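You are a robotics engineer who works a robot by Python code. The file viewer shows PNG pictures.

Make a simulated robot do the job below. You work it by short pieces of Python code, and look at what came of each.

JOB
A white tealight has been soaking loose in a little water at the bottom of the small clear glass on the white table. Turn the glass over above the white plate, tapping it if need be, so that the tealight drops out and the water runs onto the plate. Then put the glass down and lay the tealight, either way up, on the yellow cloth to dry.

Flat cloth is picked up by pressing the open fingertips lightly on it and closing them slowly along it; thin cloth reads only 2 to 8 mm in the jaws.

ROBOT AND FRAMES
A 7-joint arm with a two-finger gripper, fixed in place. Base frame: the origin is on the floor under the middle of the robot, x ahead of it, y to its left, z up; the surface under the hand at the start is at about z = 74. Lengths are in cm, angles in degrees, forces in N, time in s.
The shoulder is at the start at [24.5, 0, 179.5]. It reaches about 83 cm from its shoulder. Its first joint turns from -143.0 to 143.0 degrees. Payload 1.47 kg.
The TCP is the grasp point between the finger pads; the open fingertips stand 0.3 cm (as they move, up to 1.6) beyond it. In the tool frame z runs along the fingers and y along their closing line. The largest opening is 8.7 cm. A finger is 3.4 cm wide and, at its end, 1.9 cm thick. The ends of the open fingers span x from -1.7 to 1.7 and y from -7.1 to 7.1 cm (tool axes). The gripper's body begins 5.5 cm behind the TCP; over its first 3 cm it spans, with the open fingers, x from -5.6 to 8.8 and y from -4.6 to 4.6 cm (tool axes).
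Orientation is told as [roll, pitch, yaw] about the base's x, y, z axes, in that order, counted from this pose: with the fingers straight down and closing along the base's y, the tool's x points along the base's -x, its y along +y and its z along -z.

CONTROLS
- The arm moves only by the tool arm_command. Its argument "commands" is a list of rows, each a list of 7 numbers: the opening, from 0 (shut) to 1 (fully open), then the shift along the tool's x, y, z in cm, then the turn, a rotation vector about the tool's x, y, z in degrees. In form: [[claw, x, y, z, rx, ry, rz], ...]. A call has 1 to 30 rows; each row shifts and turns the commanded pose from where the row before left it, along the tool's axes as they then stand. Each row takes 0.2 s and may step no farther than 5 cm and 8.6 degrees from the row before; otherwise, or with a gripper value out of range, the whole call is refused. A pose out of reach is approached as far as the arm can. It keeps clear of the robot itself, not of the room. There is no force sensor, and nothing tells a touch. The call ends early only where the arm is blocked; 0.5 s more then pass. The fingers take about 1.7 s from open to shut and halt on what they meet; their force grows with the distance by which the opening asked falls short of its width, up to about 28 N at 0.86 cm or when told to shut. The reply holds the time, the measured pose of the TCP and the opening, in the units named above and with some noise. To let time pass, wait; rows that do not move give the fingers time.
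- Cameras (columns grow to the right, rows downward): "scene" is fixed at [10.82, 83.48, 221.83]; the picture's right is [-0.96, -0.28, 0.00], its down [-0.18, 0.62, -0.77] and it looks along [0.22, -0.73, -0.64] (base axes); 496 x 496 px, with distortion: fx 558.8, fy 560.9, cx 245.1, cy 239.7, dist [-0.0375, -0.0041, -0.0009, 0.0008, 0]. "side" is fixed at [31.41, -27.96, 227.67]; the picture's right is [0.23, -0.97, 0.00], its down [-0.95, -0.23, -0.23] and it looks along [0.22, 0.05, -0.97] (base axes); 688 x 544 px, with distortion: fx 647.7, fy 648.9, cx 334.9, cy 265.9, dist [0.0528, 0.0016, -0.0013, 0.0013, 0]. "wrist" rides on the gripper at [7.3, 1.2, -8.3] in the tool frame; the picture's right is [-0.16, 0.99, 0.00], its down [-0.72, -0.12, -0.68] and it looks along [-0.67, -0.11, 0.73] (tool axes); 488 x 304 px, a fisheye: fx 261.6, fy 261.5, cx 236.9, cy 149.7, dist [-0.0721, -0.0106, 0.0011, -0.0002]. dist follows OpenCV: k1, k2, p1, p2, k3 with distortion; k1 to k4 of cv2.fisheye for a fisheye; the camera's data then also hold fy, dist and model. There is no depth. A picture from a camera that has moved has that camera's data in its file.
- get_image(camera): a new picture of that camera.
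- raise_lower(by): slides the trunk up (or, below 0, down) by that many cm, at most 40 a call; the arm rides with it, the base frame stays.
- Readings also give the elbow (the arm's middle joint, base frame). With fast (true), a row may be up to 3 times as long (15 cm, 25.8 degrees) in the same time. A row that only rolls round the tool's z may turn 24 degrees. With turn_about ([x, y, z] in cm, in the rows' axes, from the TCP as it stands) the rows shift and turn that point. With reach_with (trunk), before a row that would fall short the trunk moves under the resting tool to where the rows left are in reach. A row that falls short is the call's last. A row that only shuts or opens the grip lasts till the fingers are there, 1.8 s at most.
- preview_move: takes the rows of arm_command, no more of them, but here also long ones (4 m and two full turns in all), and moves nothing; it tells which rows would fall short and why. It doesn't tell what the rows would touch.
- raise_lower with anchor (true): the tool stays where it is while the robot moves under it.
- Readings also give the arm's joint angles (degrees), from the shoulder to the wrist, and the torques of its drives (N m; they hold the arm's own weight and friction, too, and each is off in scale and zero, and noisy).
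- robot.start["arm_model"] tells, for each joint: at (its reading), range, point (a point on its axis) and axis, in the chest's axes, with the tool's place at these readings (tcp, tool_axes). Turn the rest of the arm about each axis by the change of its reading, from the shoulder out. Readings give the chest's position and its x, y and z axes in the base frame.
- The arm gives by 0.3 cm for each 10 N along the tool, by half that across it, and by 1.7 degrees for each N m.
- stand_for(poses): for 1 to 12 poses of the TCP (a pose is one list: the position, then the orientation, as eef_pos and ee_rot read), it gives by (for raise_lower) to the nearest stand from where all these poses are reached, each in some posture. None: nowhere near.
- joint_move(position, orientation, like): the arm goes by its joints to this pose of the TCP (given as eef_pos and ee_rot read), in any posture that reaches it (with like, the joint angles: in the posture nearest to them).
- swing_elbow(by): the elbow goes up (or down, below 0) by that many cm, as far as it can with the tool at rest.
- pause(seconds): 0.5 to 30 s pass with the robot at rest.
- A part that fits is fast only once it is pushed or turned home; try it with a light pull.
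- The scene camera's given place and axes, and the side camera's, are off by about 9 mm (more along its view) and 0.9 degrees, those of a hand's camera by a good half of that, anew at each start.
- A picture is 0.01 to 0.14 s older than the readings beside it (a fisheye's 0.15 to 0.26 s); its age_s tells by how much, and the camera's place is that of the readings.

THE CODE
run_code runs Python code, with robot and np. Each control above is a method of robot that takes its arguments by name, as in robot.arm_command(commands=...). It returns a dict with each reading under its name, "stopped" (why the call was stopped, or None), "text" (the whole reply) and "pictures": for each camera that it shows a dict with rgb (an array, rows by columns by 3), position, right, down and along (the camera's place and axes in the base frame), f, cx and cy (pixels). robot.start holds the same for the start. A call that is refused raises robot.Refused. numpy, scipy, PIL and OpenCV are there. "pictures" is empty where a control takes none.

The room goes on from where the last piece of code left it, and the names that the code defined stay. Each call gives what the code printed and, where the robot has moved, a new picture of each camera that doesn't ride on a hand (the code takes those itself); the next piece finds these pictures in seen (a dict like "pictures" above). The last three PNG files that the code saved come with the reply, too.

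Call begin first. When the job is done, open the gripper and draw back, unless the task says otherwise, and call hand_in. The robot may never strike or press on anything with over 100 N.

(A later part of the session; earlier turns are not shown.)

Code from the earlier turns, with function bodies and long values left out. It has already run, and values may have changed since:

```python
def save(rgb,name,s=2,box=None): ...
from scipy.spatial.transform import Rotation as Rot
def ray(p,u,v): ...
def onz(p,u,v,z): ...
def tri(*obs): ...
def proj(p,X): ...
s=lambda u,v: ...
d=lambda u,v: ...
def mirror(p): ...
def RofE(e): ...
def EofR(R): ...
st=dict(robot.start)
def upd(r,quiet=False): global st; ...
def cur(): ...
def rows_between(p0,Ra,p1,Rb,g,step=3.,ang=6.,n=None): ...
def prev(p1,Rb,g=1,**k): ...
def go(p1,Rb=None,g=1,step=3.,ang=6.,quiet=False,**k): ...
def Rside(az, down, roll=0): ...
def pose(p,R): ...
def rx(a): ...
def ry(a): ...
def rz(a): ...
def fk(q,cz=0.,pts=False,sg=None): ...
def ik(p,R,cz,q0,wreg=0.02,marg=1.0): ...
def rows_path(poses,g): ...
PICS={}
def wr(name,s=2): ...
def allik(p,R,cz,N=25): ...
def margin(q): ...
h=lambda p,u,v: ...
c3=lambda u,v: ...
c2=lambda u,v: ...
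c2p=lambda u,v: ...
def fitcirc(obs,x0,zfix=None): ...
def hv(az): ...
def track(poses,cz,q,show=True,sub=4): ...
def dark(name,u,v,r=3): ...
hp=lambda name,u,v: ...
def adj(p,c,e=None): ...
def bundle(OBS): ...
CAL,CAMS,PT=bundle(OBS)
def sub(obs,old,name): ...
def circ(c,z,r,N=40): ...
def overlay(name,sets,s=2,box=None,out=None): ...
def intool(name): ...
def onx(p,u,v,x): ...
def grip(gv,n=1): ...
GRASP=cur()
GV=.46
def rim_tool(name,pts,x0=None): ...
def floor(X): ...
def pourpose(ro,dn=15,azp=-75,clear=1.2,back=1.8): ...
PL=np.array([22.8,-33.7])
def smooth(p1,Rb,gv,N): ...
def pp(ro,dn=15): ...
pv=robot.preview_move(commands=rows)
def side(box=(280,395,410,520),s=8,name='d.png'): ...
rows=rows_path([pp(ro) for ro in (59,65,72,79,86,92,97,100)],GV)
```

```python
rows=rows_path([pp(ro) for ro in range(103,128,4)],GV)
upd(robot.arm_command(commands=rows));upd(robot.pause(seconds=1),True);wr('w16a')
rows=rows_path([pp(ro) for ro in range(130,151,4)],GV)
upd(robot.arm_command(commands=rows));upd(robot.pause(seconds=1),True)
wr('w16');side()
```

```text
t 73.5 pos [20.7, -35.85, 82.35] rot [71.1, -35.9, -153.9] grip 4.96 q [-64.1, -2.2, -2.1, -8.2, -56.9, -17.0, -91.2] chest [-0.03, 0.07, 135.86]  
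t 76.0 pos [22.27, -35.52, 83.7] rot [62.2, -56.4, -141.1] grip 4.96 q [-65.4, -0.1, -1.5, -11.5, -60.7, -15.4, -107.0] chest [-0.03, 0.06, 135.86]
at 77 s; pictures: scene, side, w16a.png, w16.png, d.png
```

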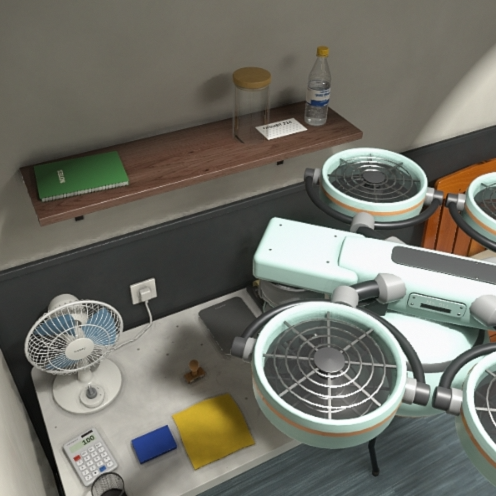

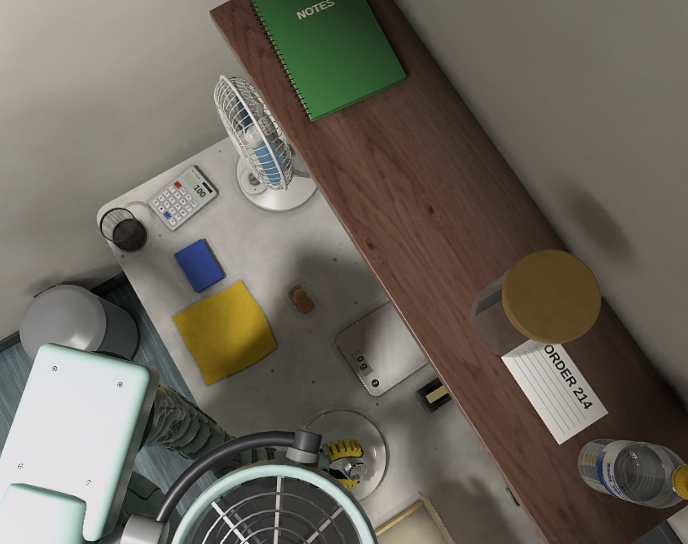

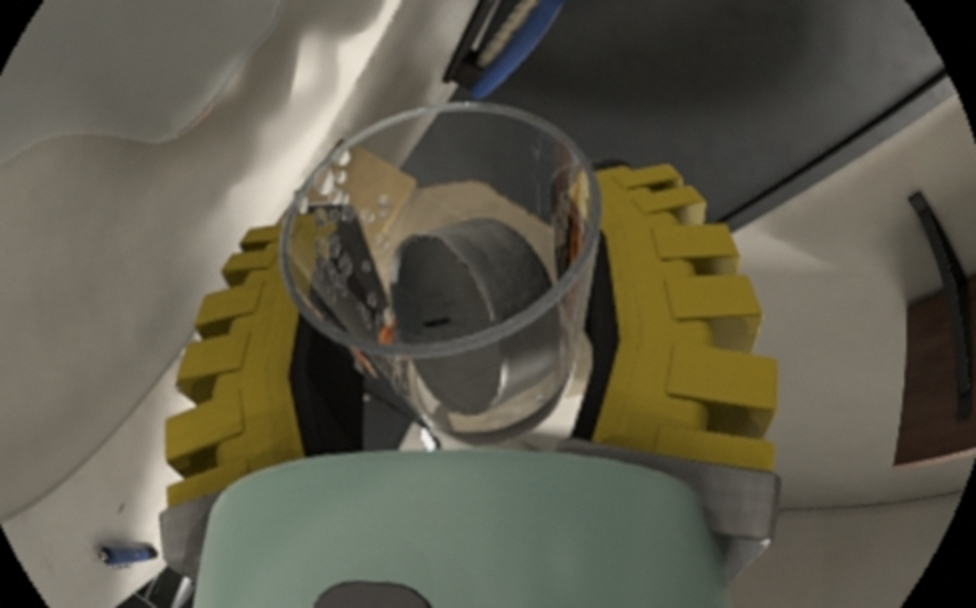

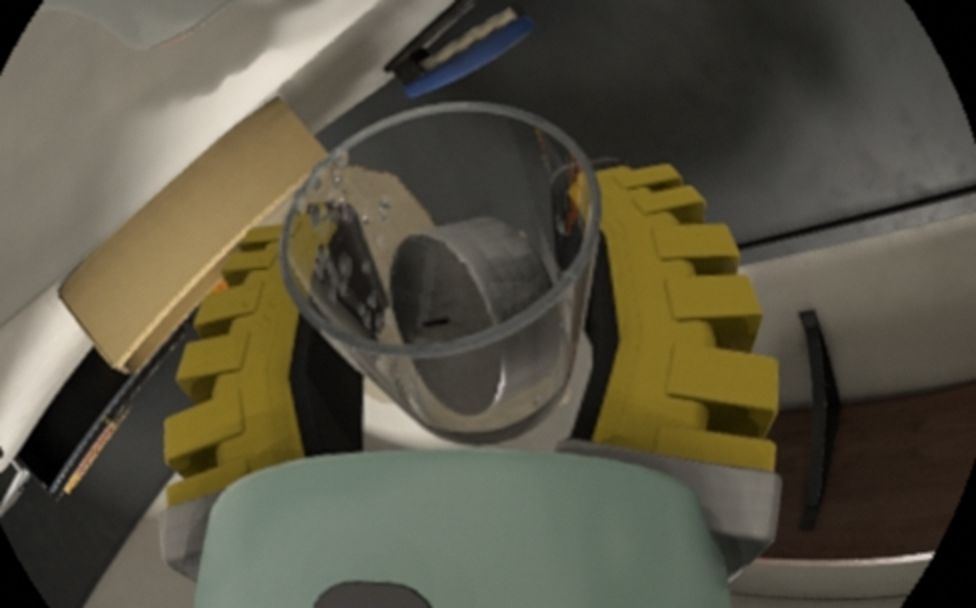

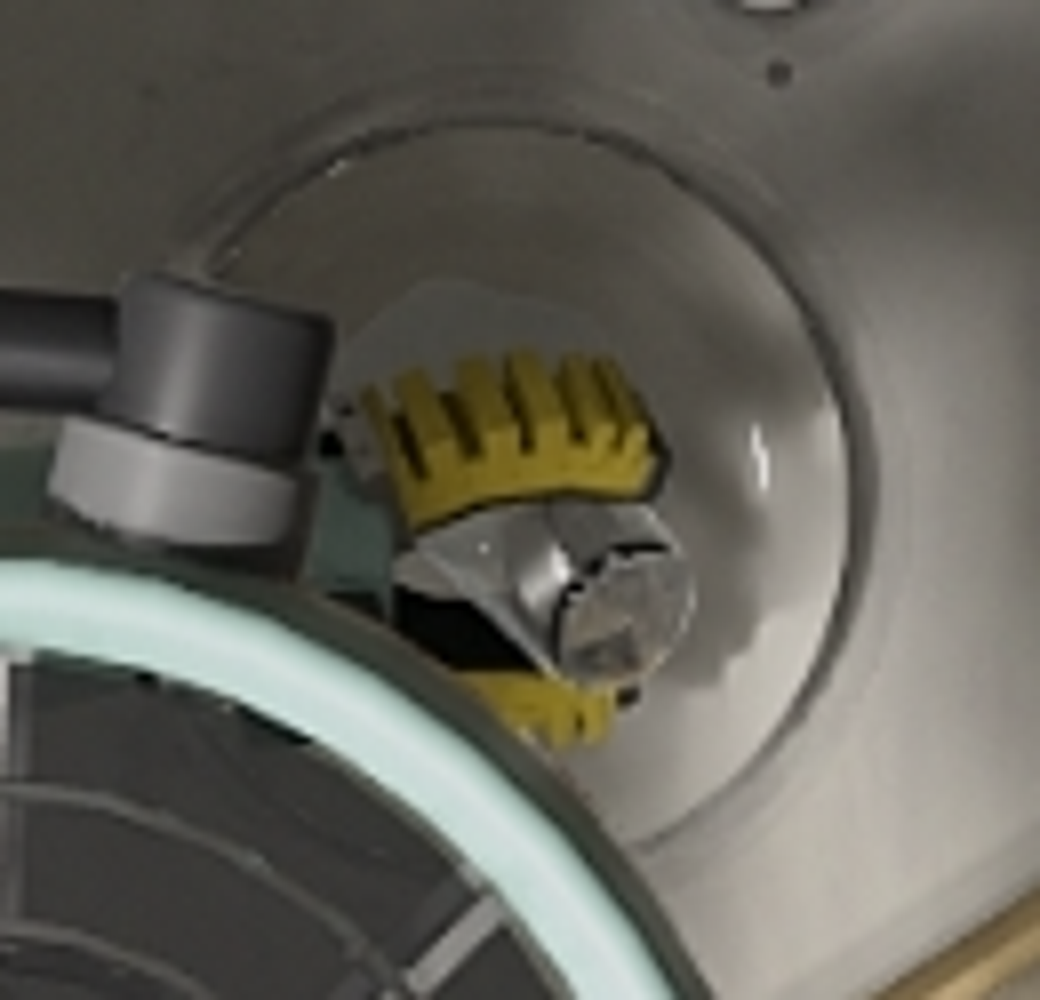

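```python
rows=rows_path([pp(ro) for ro in range(153,166,3)],GV)
upd(robot.arm_command(commands=rows));upd(robot.pause(seconds=1),True);wr('w17a')
rows=rows_path([pp(ro) for ro in range(168,181,3)],GV)
upd(robot.arm_command(commands=rows));upd(robot.pause(seconds=1),True)
wr('w17');side()
```

```text
t 78.5 pos [22.73, -35.49, 84.56] rot [44.0, -69.2, -120.7] grip 4.96 q [-66.1, 1.2, -1.5, -13.6, -63.9, -14.5, -117.3] chest [-0.03, 0.06, 135.86]  
t 81.2 pos [23.02, -34.76, 85.55] rot [-0.2, -75.2, -75.0] grip 4.96 q [-66.3, 2.5, -1.4, -15.4, -67.0, -13.8, -127.6] chest [-0.03, 0.06, 135.86]
at 82 s; pictures: scene, side, w17a.png, w17.png, d.png
```

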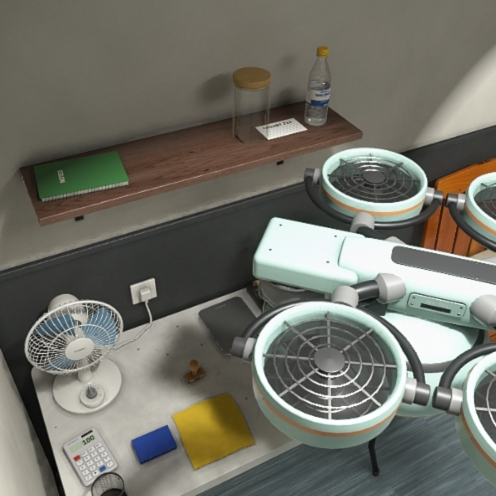

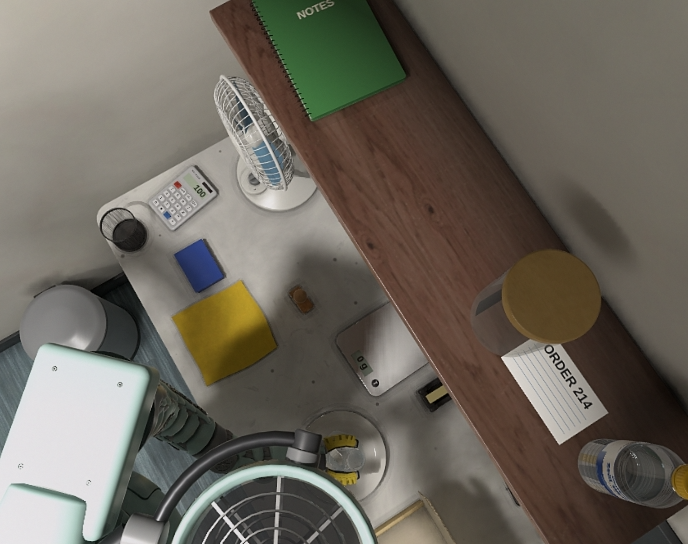

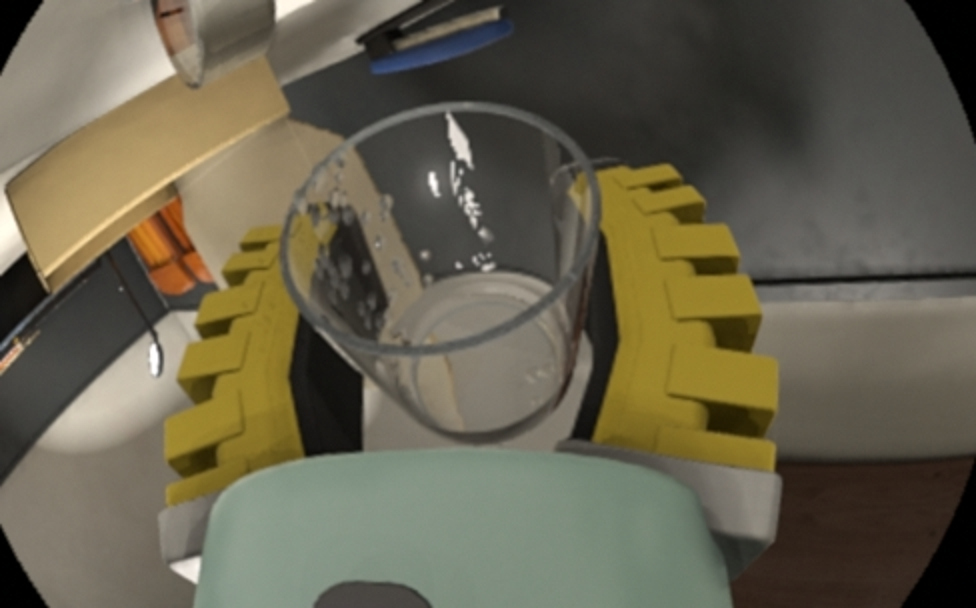

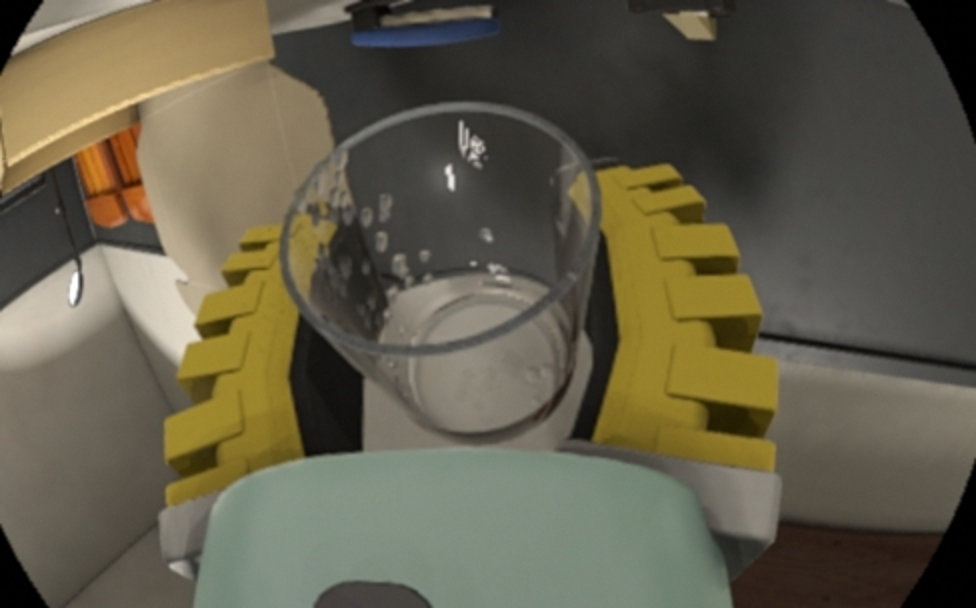

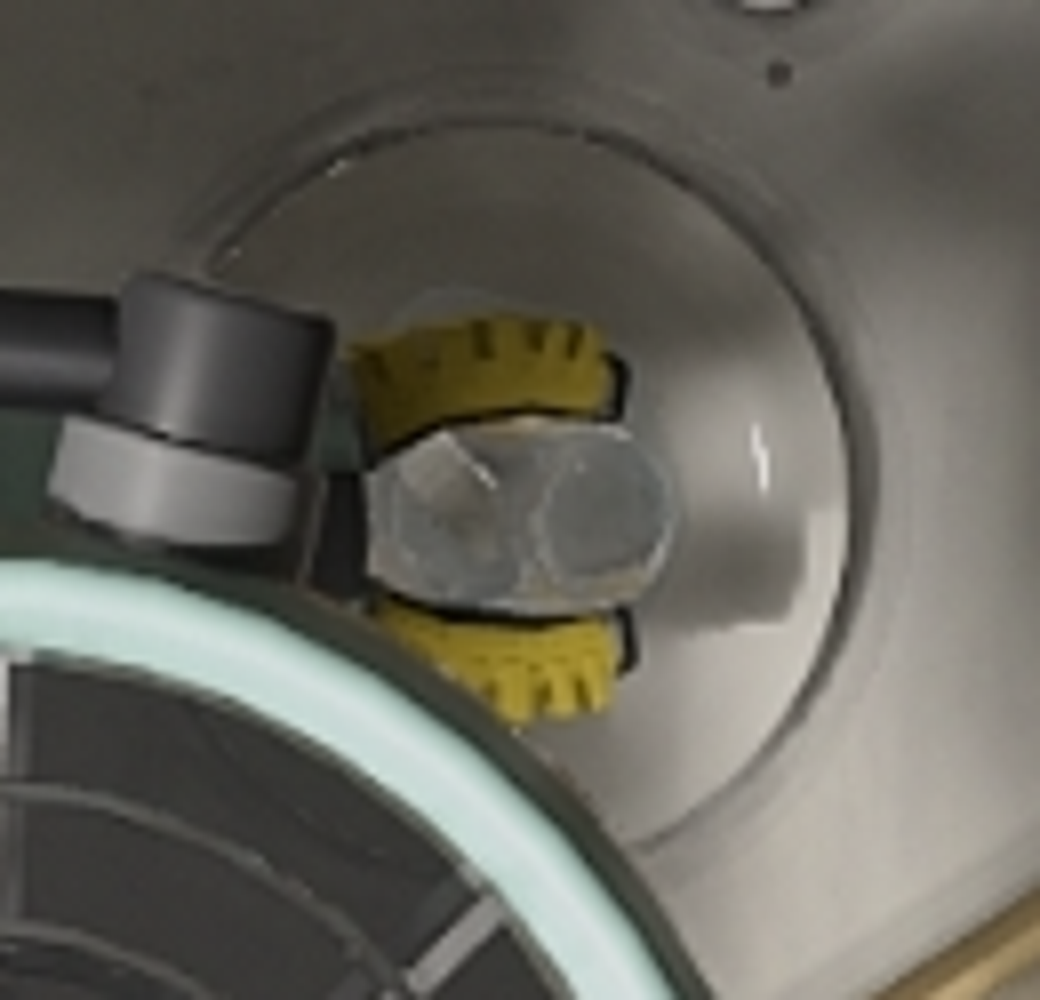

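```python
upd(robot.raise_lower(by=4))
p=cur()[0];tgt=np.array([22.9,-34.0,90.0])
rows=smooth(tgt,Rside(-75,0,-180),GV,10)
pv=robot.preview_move(commands=rows);print(pv['text'])
if 'every row is in reach' in pv['text']:
    upd(robot.arm_command(commands=rows));upd(robot.pause(seconds=4),True)
wr('w18');side()
```

```text
t 83.3 pos [23.14, -34.78, 89.52] rot [0.2, -75.0, -75.4] grip 4.96 q [-67.8, 2.5, -1.9, -15.5, -65.0, -13.5, -127.9] chest [0.05, -0.06, 139.88]  
every row is in reach
t 85.7 pos [22.93, -33.89, 90.07] rot [122.9, -90.0, 162.1] grip 4.96 q [-52.1, -1.3, 0.4, -6.7, -57.2, -23.8, -154.9] chest [0.05, -0.05, 139.88]
at 90 s; pictures: scene, side, w18.png, d.png
```

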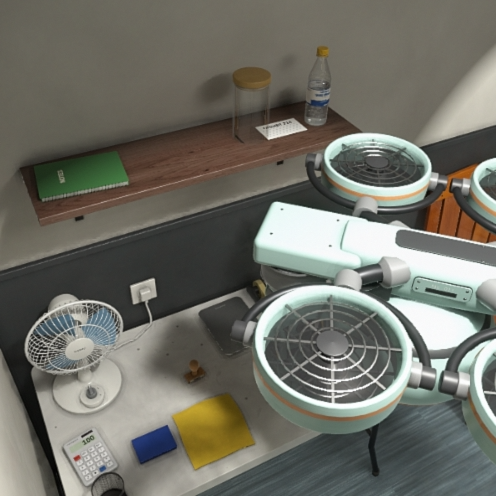

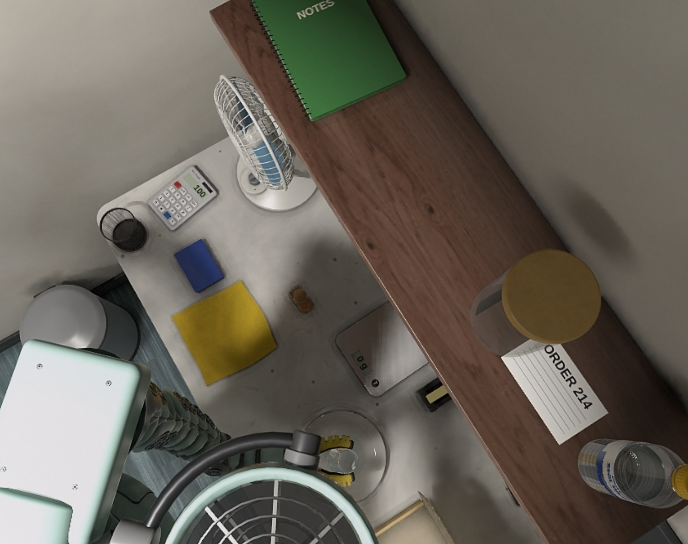

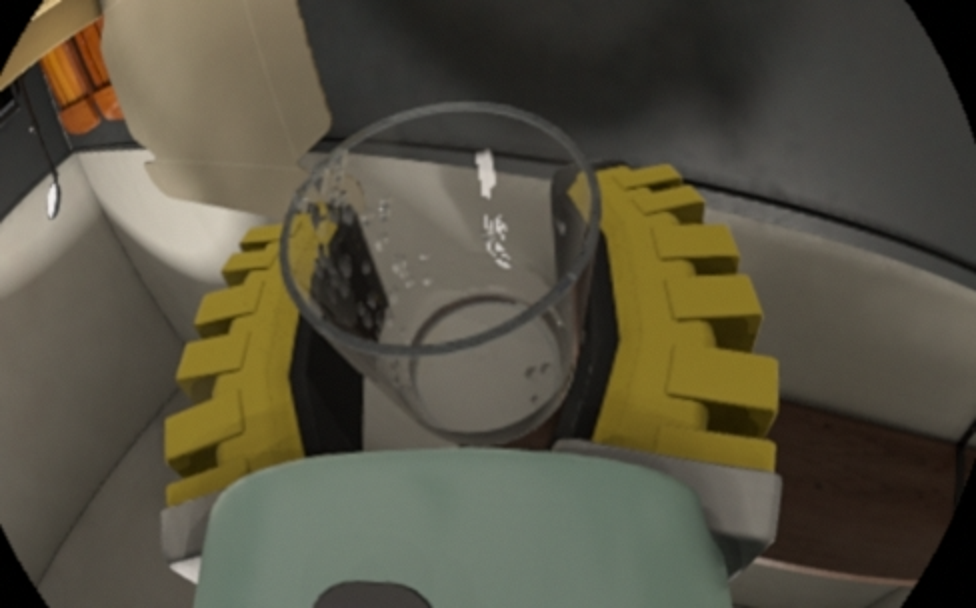

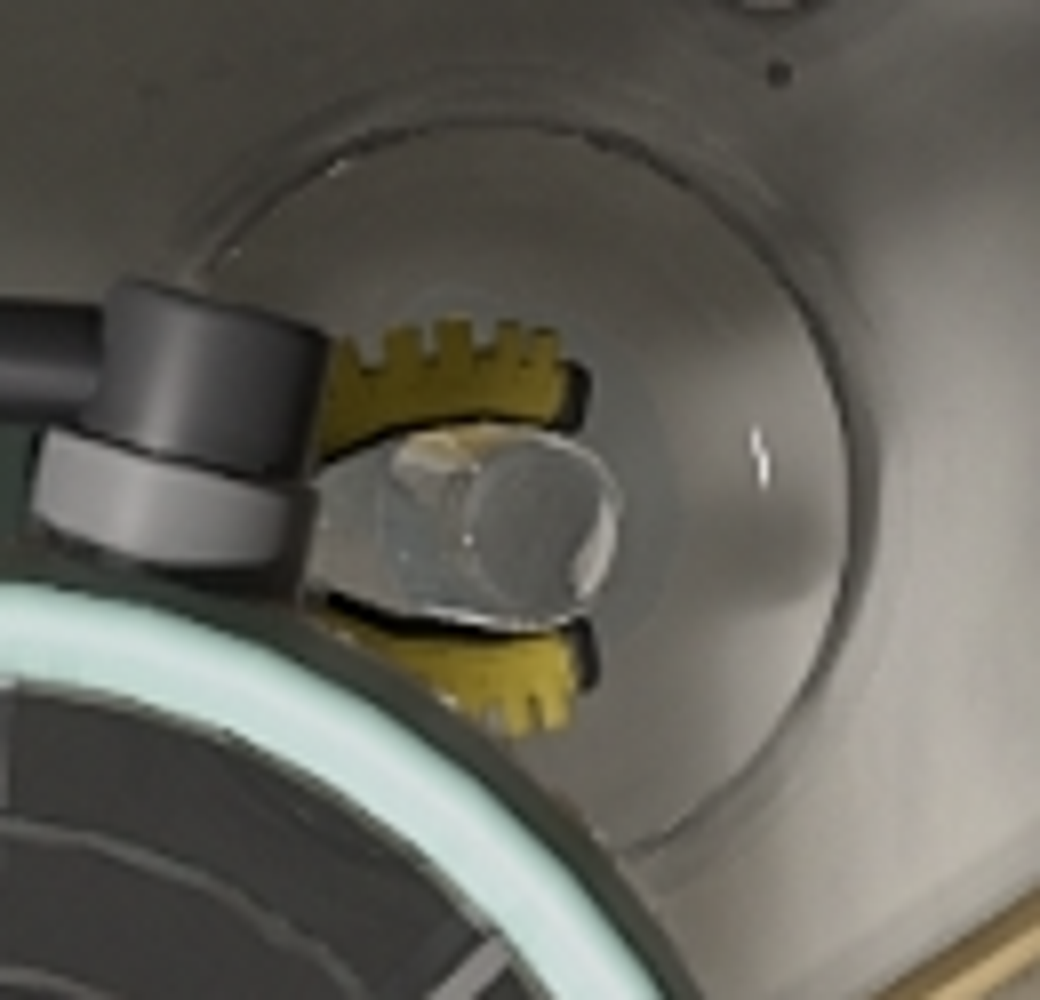

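```python
path=[(np.array([22.9,-34.0,90.0])+np.array([-1.5,0,-1])*i/26,Rside(-75,15*min(1,i/10),-180+180*i/26)) for i in range(1,27)]
rows=rows_path(path,GV)
pv=robot.preview_move(commands=rows);print(len(rows),pv['text'])
if 'every row is in reach' in pv['text']:
    upd(robot.arm_command(commands=rows));upd(robot.pause(seconds=.5),True)
wr('w19');side()
```

```text
26 every row is in reach
t 95.3 pos [21.43, -34.01, 88.93] rot [1.0, 75.1, 105.5] grip 4.96 q [-88.7, 2.7, -8.8, -13.6, -29.0, -12.2, 37.9] chest [0.05, -0.06, 139.88]
at 96 s; pictures: scene, side, w19.png, d.png
```

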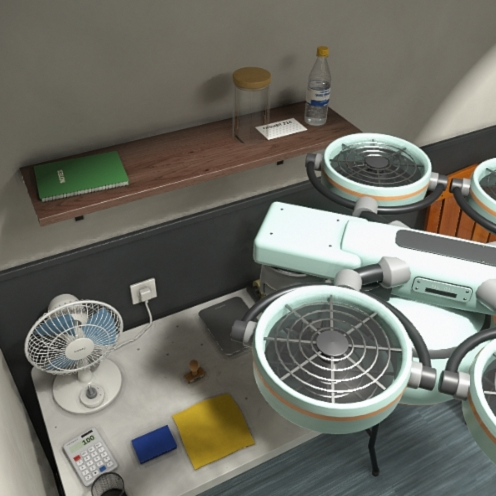

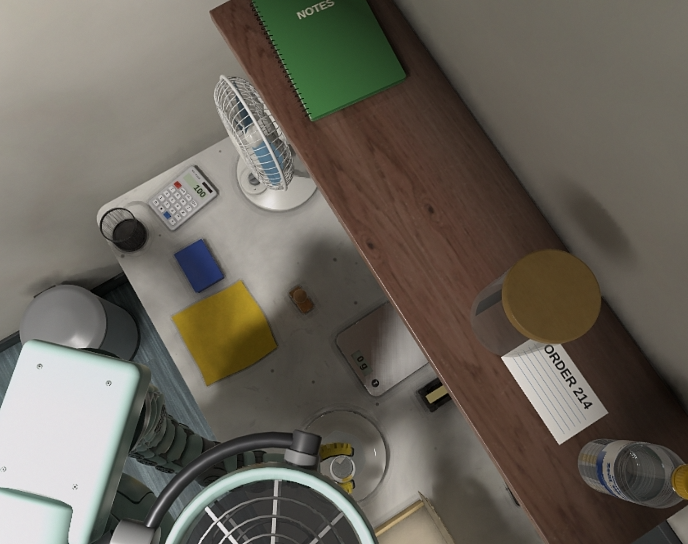

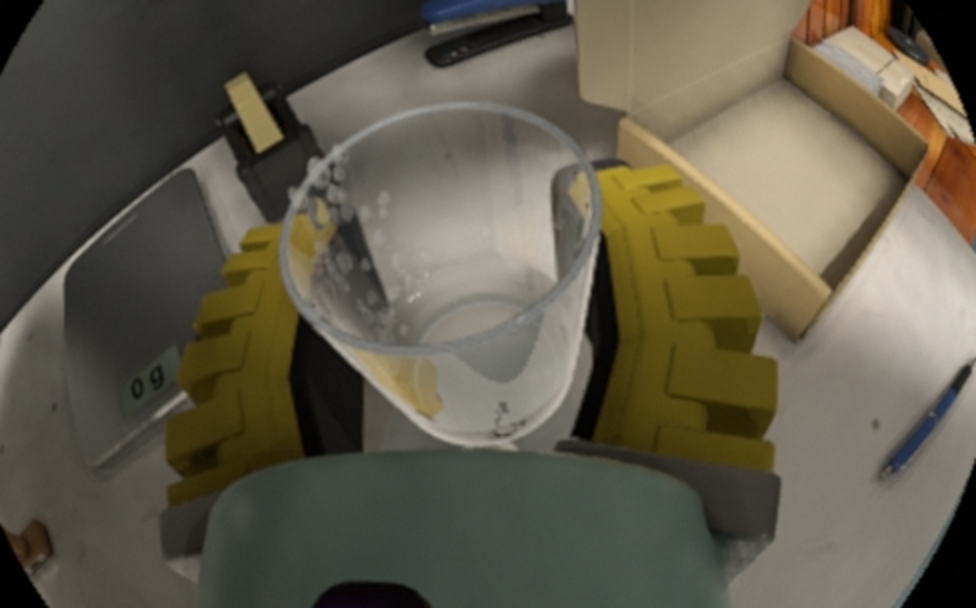

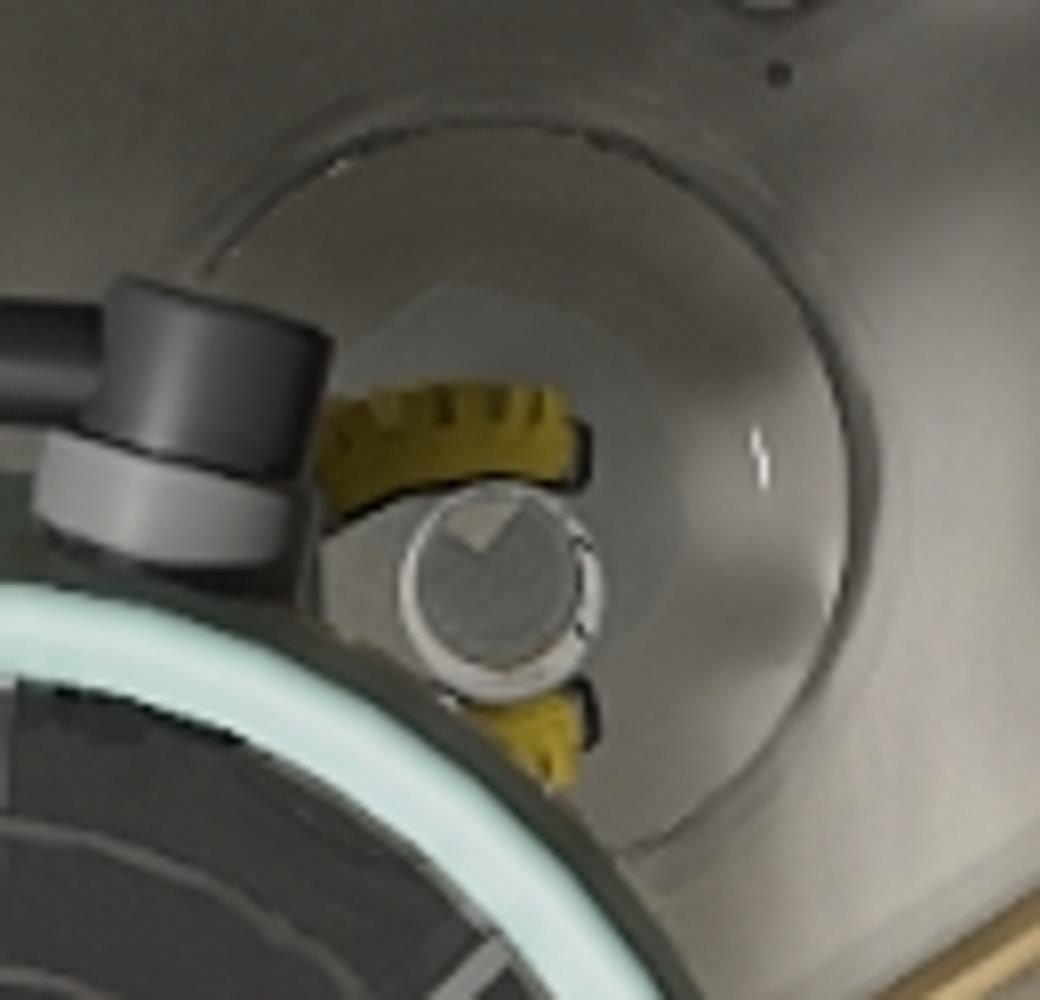

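```python
rows=smooth(GRASP[0]+[0,0,10.5],GRASP[1],GV,22)
pv=robot.preview_move(commands=rows);print(len(rows),pv['text'])
if 'every row is in reach' in pv['text']:
    upd(robot.arm_command(commands=rows));upd(robot.pause(seconds=.5),True)
    wr('w20');side()
    upd(robot.raise_lower(by=-9));upd(robot.pause(seconds=.5))
    wr('w21')
print(GRASP[0],EofR(GRASP[1]))
```

```text
22 every row is in reach
t 100.6 pos [24.96, -7.64, 88.11] rot [0.4, 74.8, 123.1] grip 4.96 q [-82.8, 13.2, -13.7, -12.9, -25.9, -25.1, 23.0] chest [0.07, -0.03, 140.01]  
t 102.8 pos [24.9, -7.61, 79.01] rot [0.4, 74.8, 123.0] grip 4.96 q [-82.9, 13.3, -13.8, -13.0, -25.6, -25.1, 23.2] chest [0.03, -0.06, 130.94]  
t 103.3 pos [24.91, -7.6, 78.98] rot [0.4, 74.8, 123.0] grip 4.96 q [-82.9, 13.3, -13.8, -13.0, -25.7, -25.1, 23.1] chest [0.03, -0.06, 130.94]  
[25.19 -7.52 77.43] [  0.8  74.9 123.1]
at 103 s; pictures: scene, side, w20.png, d.png, w21.png
```

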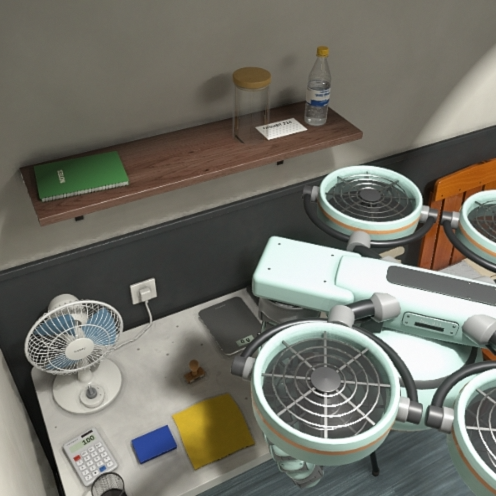

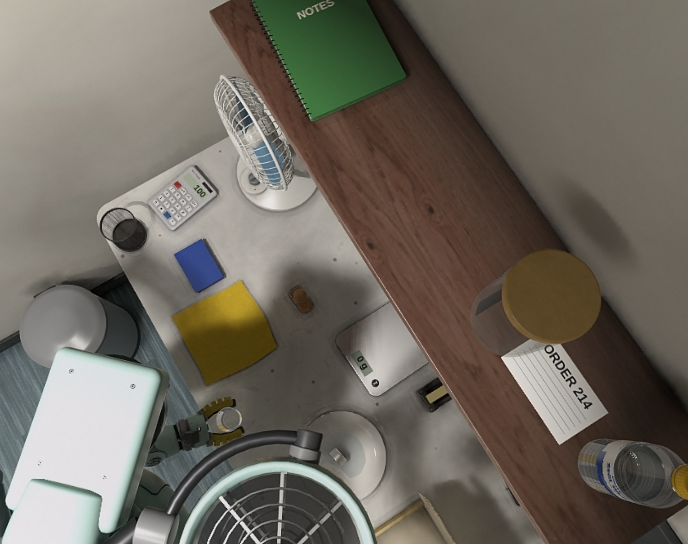

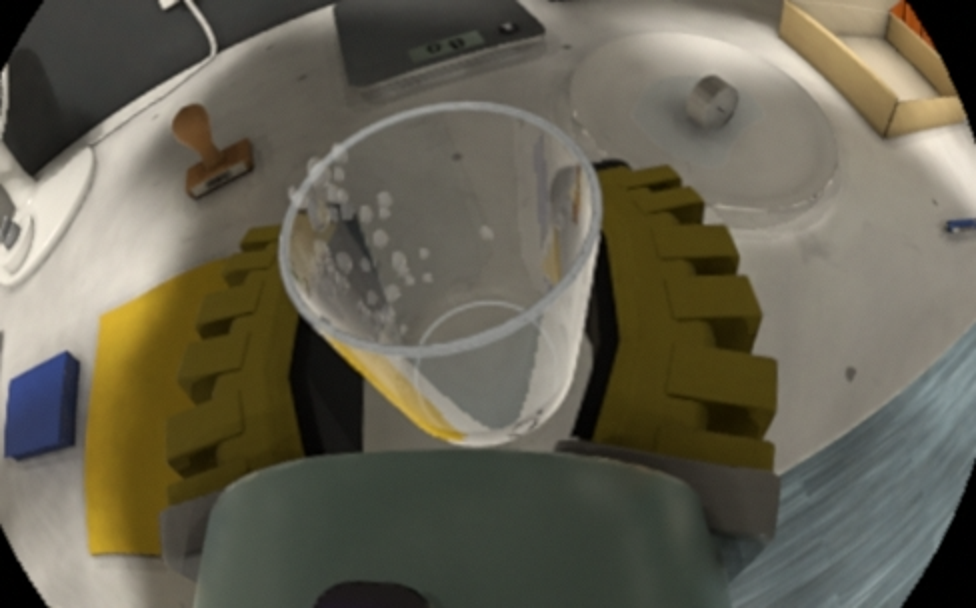

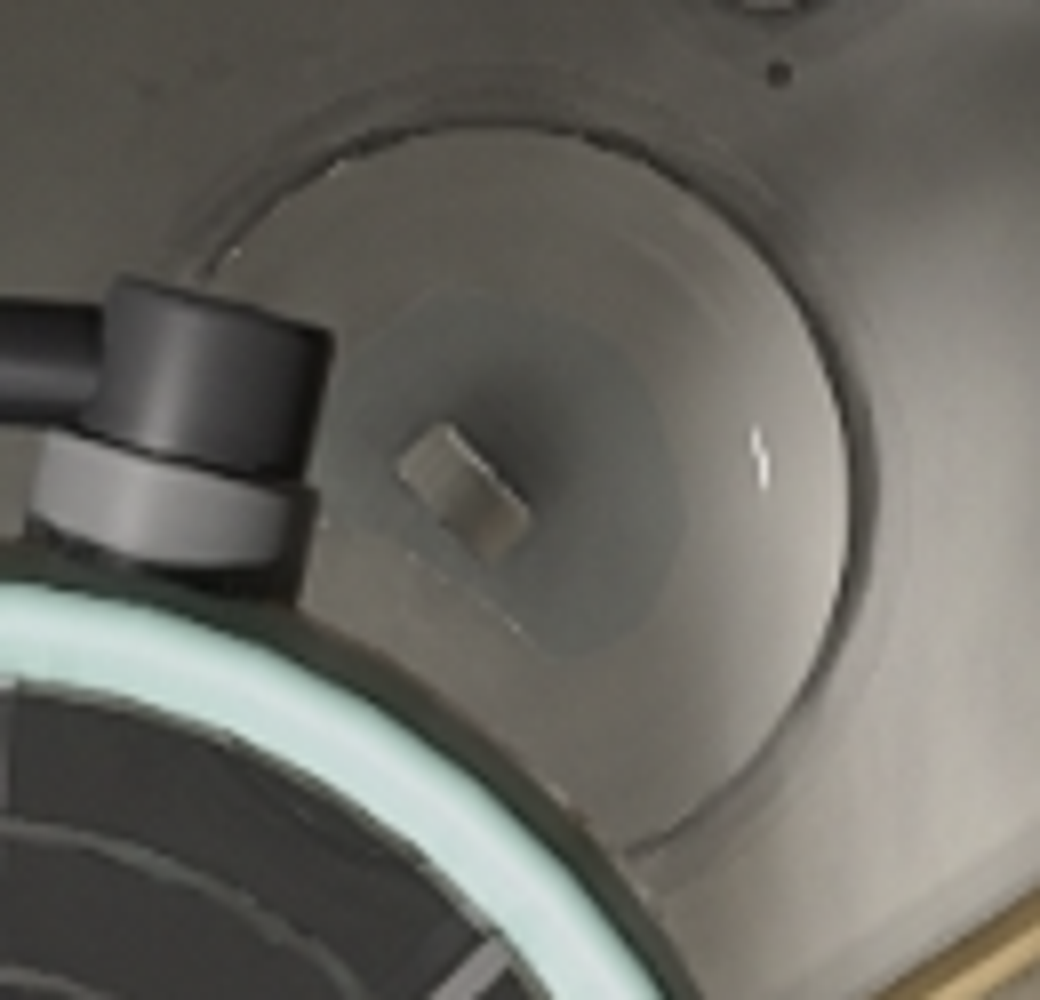

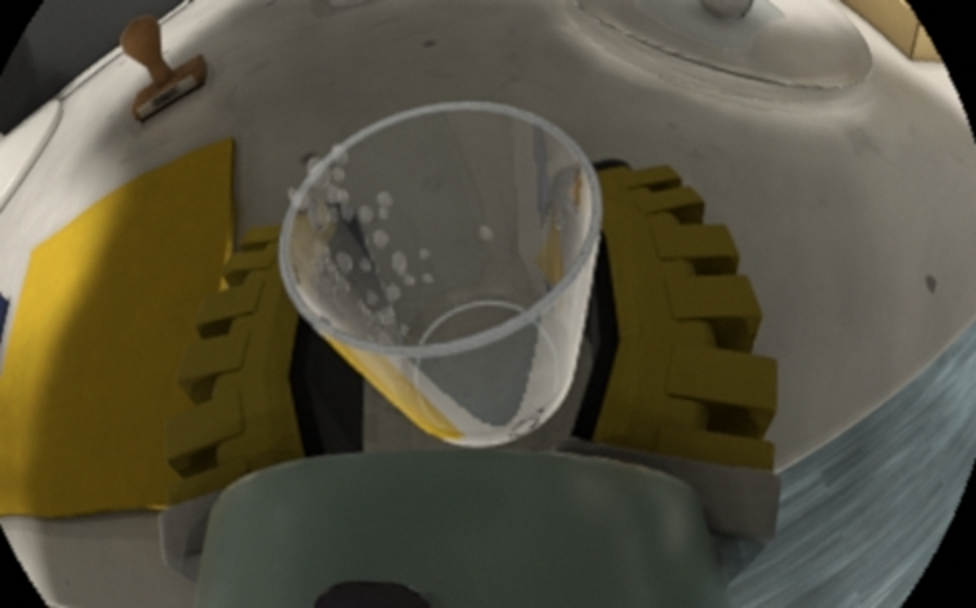

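```python
upd(robot.arm_command(commands=smooth(GRASP[0]+[0,0,.3],GRASP[1],GV,5)));upd(robot.pause(seconds=.5))
print(st['joint torques'])
upd(robot.arm_command(commands=smooth(GRASP[0]+[0,0,-.06],GRASP[1],GV,3)));upd(robot.pause(seconds=.5))
print(st['joint torques'])
wr('w22')
```

```text
t 104.6 pos [25.34, -7.52, 77.71] rot [0.4, 74.7, 123.1] grip 4.96 q [-83.6, 12.0, -12.4, -11.0, -27.7, -26.2, 20.6] chest [0.03, -0.06, 130.94]  
t 105.1 pos [25.35, -7.51, 77.72] rot [0.2, 74.7, 123.0] grip 4.96 q [-83.6, 12.0, -12.4, -11.0, -27.7, -26.2, 20.6] chest [0.03, -0.06, 130.94]  
[-0.16, 2.06, -1.9, -2.32, 0.74, -1.3, -0.04]
t 106.1 pos [25.04, -7.51, 77.52] rot [0.9, 75.1, 122.9] grip 4.96 q [-83.5, 11.4, -12.1, -10.0, -27.9, -27.0, 19.5] chest [0.03, -0.06, 130.94]  
t 106.6 pos [25.04, -7.52, 77.52] rot [0.9, 75.1, 122.8] grip 4.96 q [-83.5, 11.4, -12.1, -10.0, -27.9, -26.9, 19.6] chest [0.03, -0.06, 130.94]  
[-0.08, 2.07, -2.01, -2.2, 0.69, -1.32, 0.0]
at 107 s; pictures: scene, side, w22.png
```

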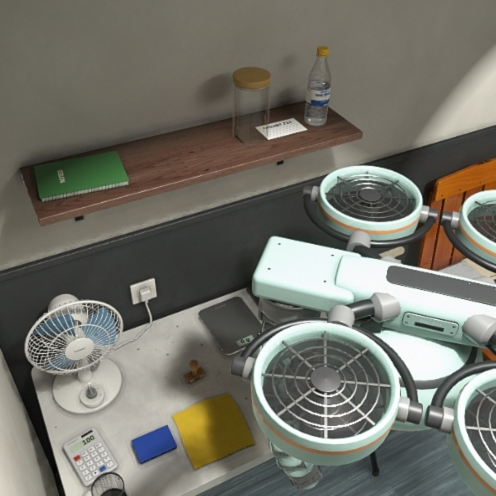

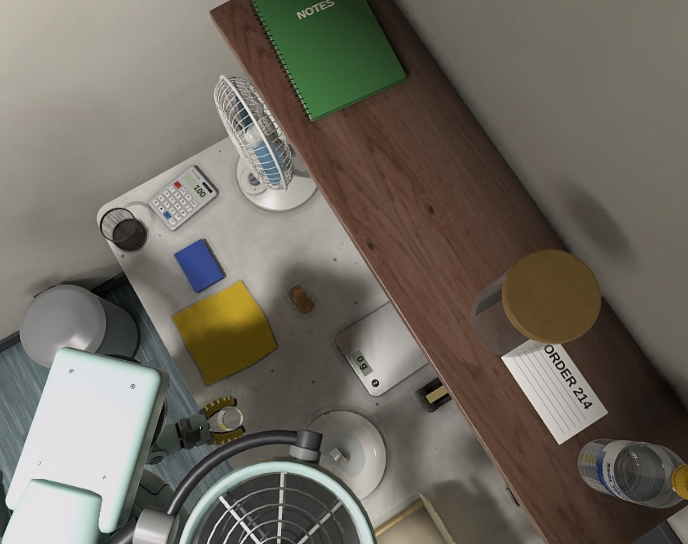

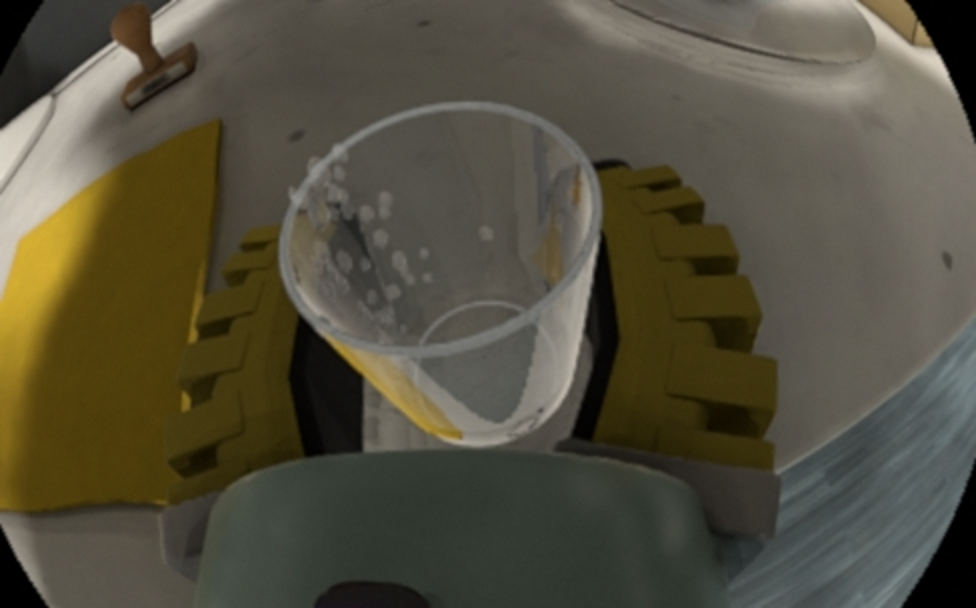

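```python
dv=cur()[1].T@np.array([0,0,-.08])
upd(robot.arm_command(commands=[[GV,*map(float,dv),0,0,0]]*2));upd(robot.pause(seconds=.5));print(st['joint torques'])
grip(.56,2);grip(.64,2);grip(.9,2)
wr('w23')
p=cur()[0]
upd(robot.arm_command(commands=smooth(p-7*hv(-58)+[0,0,1.0],cur()[1],.9,9)))
upd(robot.raise_lower(by=14));upd(robot.pause(seconds=.5),True)
wr('w24')
```

```text
t 107.2 pos [25.19, -7.59, 77.39] rot [0.7, 75.1, 122.9] grip 4.96 q [-83.6, 11.2, -12.0, -9.8, -28.0, -27.1, 19.3] chest [0.03, -0.06, 130.95]  
t 107.7 pos [25.19, -7.6, 77.38] rot [0.7, 75.1, 122.8] grip 4.96 q [-83.6, 11.2, -12.0, -9.8, -28.0, -27.1, 19.4] chest [0.03, -0.06, 130.94]  
[-0.07, 2.64, -2.2, -0.25, 0.46, 0.21, -0.02]
t 108.7 pos [25.07, -7.47, 77.31] rot [0.4, 75.2, 122.6] grip 5.0 q [-83.7, 11.2, -12.0, -9.8, -28.1, -27.1, 19.4] chest [0.03, -0.06, 130.94]  
t 109.7 pos [25.07, -7.47, 77.31] rot [0.4, 75.2, 122.6] grip 5.71 q [-83.7, 11.2, -12.0, -9.7, -28.1, -27.1, 19.4] chest [0.03, -0.06, 130.94]  
t 110.7 pos [25.07, -7.47, 77.31] rot [0.4, 75.2, 122.6] grip 7.88 q [-83.7, 11.2, -12.0, -9.7, -28.1, -27.1, 19.4] chest [0.03, -0.06, 130.94]  
t 112.8 pos [21.4, -1.64, 78.2] rot [0.4, 75.1, 122.5] grip 7.88 q [-83.1, 10.4, -14.8, -4.2, -27.0, -33.9, 14.8] chest [0.03, -0.06, 130.94]  
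t 115.1 pos [21.38, -1.65, 92.28] rot [0.5, 75.1, 122.7] grip 7.88 q [-81.7, 10.8, -15.3, -4.9, -27.2, -33.6, 15.7] chest [0.08, 0.01, 144.59]
at 116 s; pictures: scene, side, w23.png, w24.png
```

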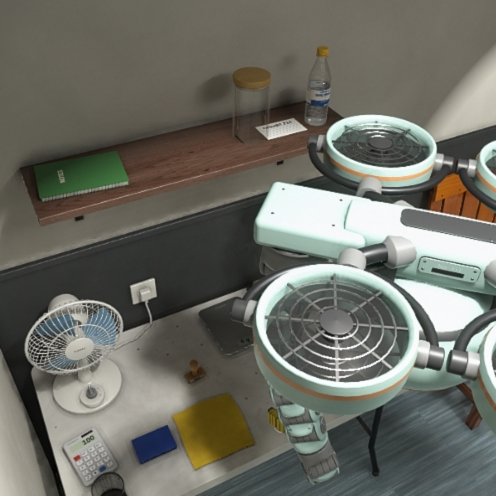

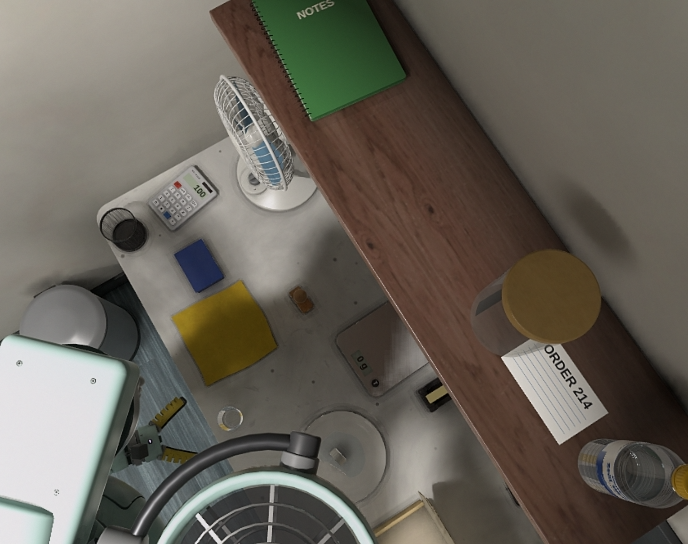

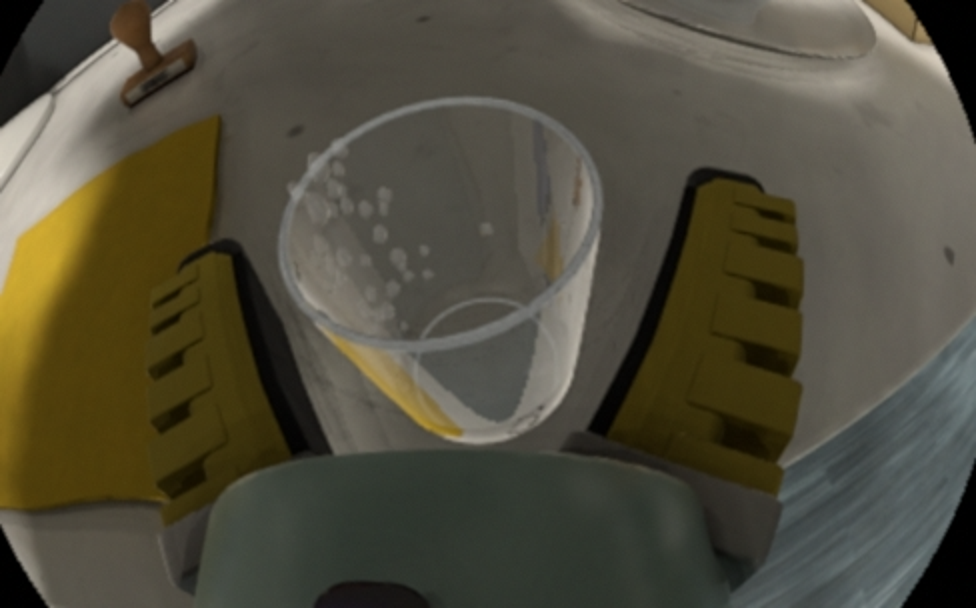

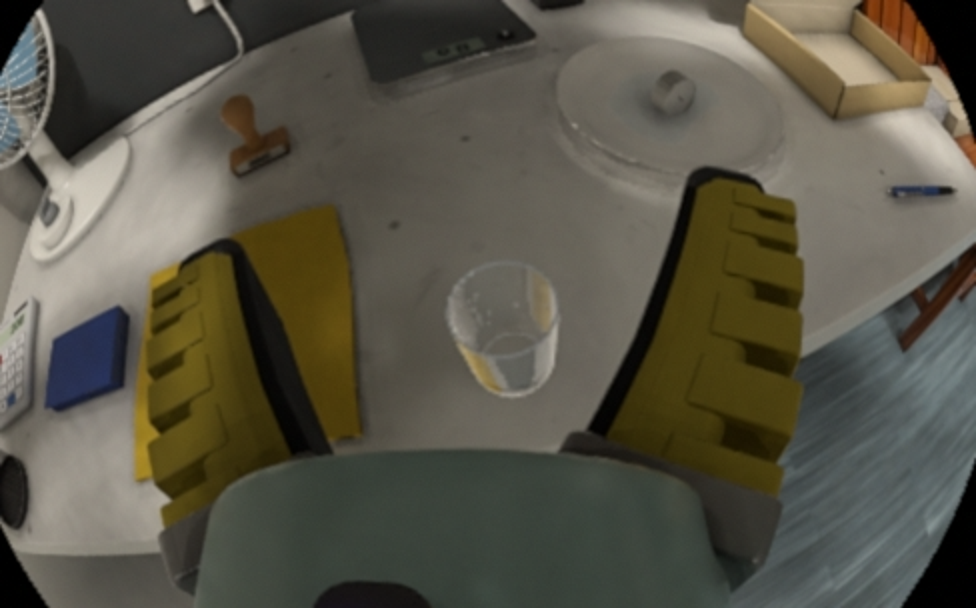

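```python
w20=adj(PICS['w20'],CAL);w24=adj(PICS['w24'],CAL)
print(onz(*h(w20,712,102),76.4),onz(*h(w24,673,93),76.4))
CL=np.mean([PT[k] for k in('c1','c2','c3','c4')],0);print('cloth',CL)
q=np.array(st['joint angles'])
for czz in (140,144.6,148):
    print(czz)
    T=np.array([23.5,-32.5,76.6]);Rt=Rside(-33,50)
    o=track([(np.array([21,-15,92.]),Rside(-45,35)),(T-12*Rt[:,2],Rt),(T,Rt),(T+[0,0,8],Rt),(np.array([36,-15,86.]),Rside(-33,90)),(np.r_[CL[:2],82],Rside(-33,130)),(np.r_[CL[:2],76.4],Rside(-33,130))],czz,q)
```

```text
[ 22.63 -32.66  76.4 ] [ 22.67 -32.76  76.4 ]
cloth [43.64  0.18 74.15]
140
   [ 21. -15.  92.] [-94.56  12.55 -28.17 -16.   -23.96 -19.84  51.21] err 4.38 marg 4
   [ 17.03 -28.3   85.79] [-140.      9.14  -29.63   -8.51  -28.38  -17.18   71.81] err 3.02 marg 1
   [ 23.5 -32.5  76.6] [ -64.92  -11.55   -1.33    0.21 -117.9   -15.94   47.52] err 1.36 marg 37
   [ 23.5 -32.5  84.6] [ -77.61   -3.5    -9.27  -15.25 -118.74  -23.28   87.3 ] err 0.00 marg 7
   [ 36. -15.  86.] [-140.     -2.85   -9.47  -16.   -157.16  -27.33  163.79] err 9.88 marg 1
   [43.64  0.18 82.  ] [-140.    -23.      8.13   16.39 -162.4   -12.77  171.  ] err 9.94 marg 1
   [43.64  0.18 76.4 ] [-140.    -20.03    6.6    13.99 -163.    -12.07  171.  ] err 9.36 marg 1
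144.6
   [ 21. -15.  92.] [-95.63  11.74 -23.44 -16.   -32.59 -17.69  50.18] err 1.67 marg 4
   [ 17.03 -28.3   85.79] [-105.54   -5.53  -21.72   -1.94  -77.9   -22.76   52.02] err 0.40 marg 29
   [ 23.5 -32.5  76.6] [ -66.5   -10.56   -1.23    0.29 -114.27  -14.18   44.28] err 4.93 marg 40
   [ 23.5 -32.5  84.6] [ -72.29   -7.34   -4.92   -7.71 -121.1   -20.07   67.74] err 3.36 marg 37
   [ 36. -15.  86.] [-140.     -1.08   -7.06  -16.   -163.    -24.11  165.78] err 6.37 marg 1
   [43.64  0.18 82.  ] [-140.    -20.64    6.9    14.53 -163.    -12.12  171.  ] err 9.71 marg 1
   [43.64  0.18 76.4 ] [-140.    -16.93    5.1    10.87 -163.    -12.48  171.  ] err 11.34 marg 1
148
   [ 21. -15.  92.] [-88.17   9.54 -20.14 -15.11 -47.45 -18.53  51.27] err 0.00 marg 8
   [ 17.03 -28.3   85.79] [ -48.63  -11.82   -1.4    -0.19 -128.52  -19.14   42.88] err 0.50 marg 35
   [ 23.5 -32.5  76.6] [ -67.7    -9.92   -1.17    0.33 -111.6   -13.05   42.06] err 7.66 marg 42
   [ 23.5 -32.5  84.6] [ -64.88  -11.55   -1.32    0.21 -117.93  -15.93   47.53] err 6.04 marg 37
   [ 36. -15.  86.] [ -28.83  -11.6    26.67   17.66 -112.55   15.17   39.94] err 0.00 marg 19
   [43.64  0.18 82.  ] [   8.71   11.66    2.22    1.29 -163.     24.73   11.38] err 4.51 marg 1
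   [43.64  0.18 76.4 ] [   9.09   10.37    1.73    1.14 -163.     21.9    10.8 ] err 8.53 marg 1
at 116 s; pictures: none, as the robot has not moved
```

```python
T=np.array([22.65,-32.7,76.4]);Rt=Rside(-33,45)
for czz in (134,137):
    print(czz);track([(T-9*Rt[:,2],Rt),(T,Rt),(T+[0,0,6],Rt)],czz,np.array([-95,-3,-15,-5,-70,-22,50.]))
rows=smooth(T-9*Rt[:,2]+[0,0,7],Rt,.9,22)
pv=robot.preview_move(commands=rows);print(len(rows),pv['text'])
if 'every row is in reach' in pv['text']:
    upd(robot.arm_command(commands=rows));upd(robot.pause(seconds=.5),True)
    wr('w25')
```

```text
134
   [ 17.31 -29.23  82.76] [-99.2    0.64 -27.42 -12.46 -68.31 -22.94  77.64] err 0.00 marg 17
   [ 22.65 -32.7   76.4 ] [-101.49   -6.2   -17.64   -4.9   -83.51  -21.2    60.91] err 0.00 marg 37
   [ 22.65 -32.7   82.4 ] [-105.37   -0.11  -24.8   -13.57  -75.23  -20.32   87.2 ] err 0.00 marg 14
137
   [ 17.31 -29.23  82.76] [-100.82   -1.61  -24.25   -8.75  -72.27  -23.42   67.56] err 0.00 marg 24
   [ 22.65 -32.7   76.4 ] [ -60.46  -12.08   -1.57    0.16 -117.1   -18.51   44.77] err 0.40 marg 36
   [ 22.65 -32.7   82.4 ] [ -70.72   -4.29   -7.84  -14.31 -116.57  -24.52   79.79] err 0.00 marg 11
22 every row is in reach
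t 120.2 pos [17.32, -29.09, 89.83] rot [0.3, 45.1, 146.8] grip 7.88 q [-121.8, 0.5, -26.5, -4.2, -51.3, -22.9, 60.1] chest [0.0, 0.05, 144.88]
at 121 s; pictures: scene, side, w25.png
```

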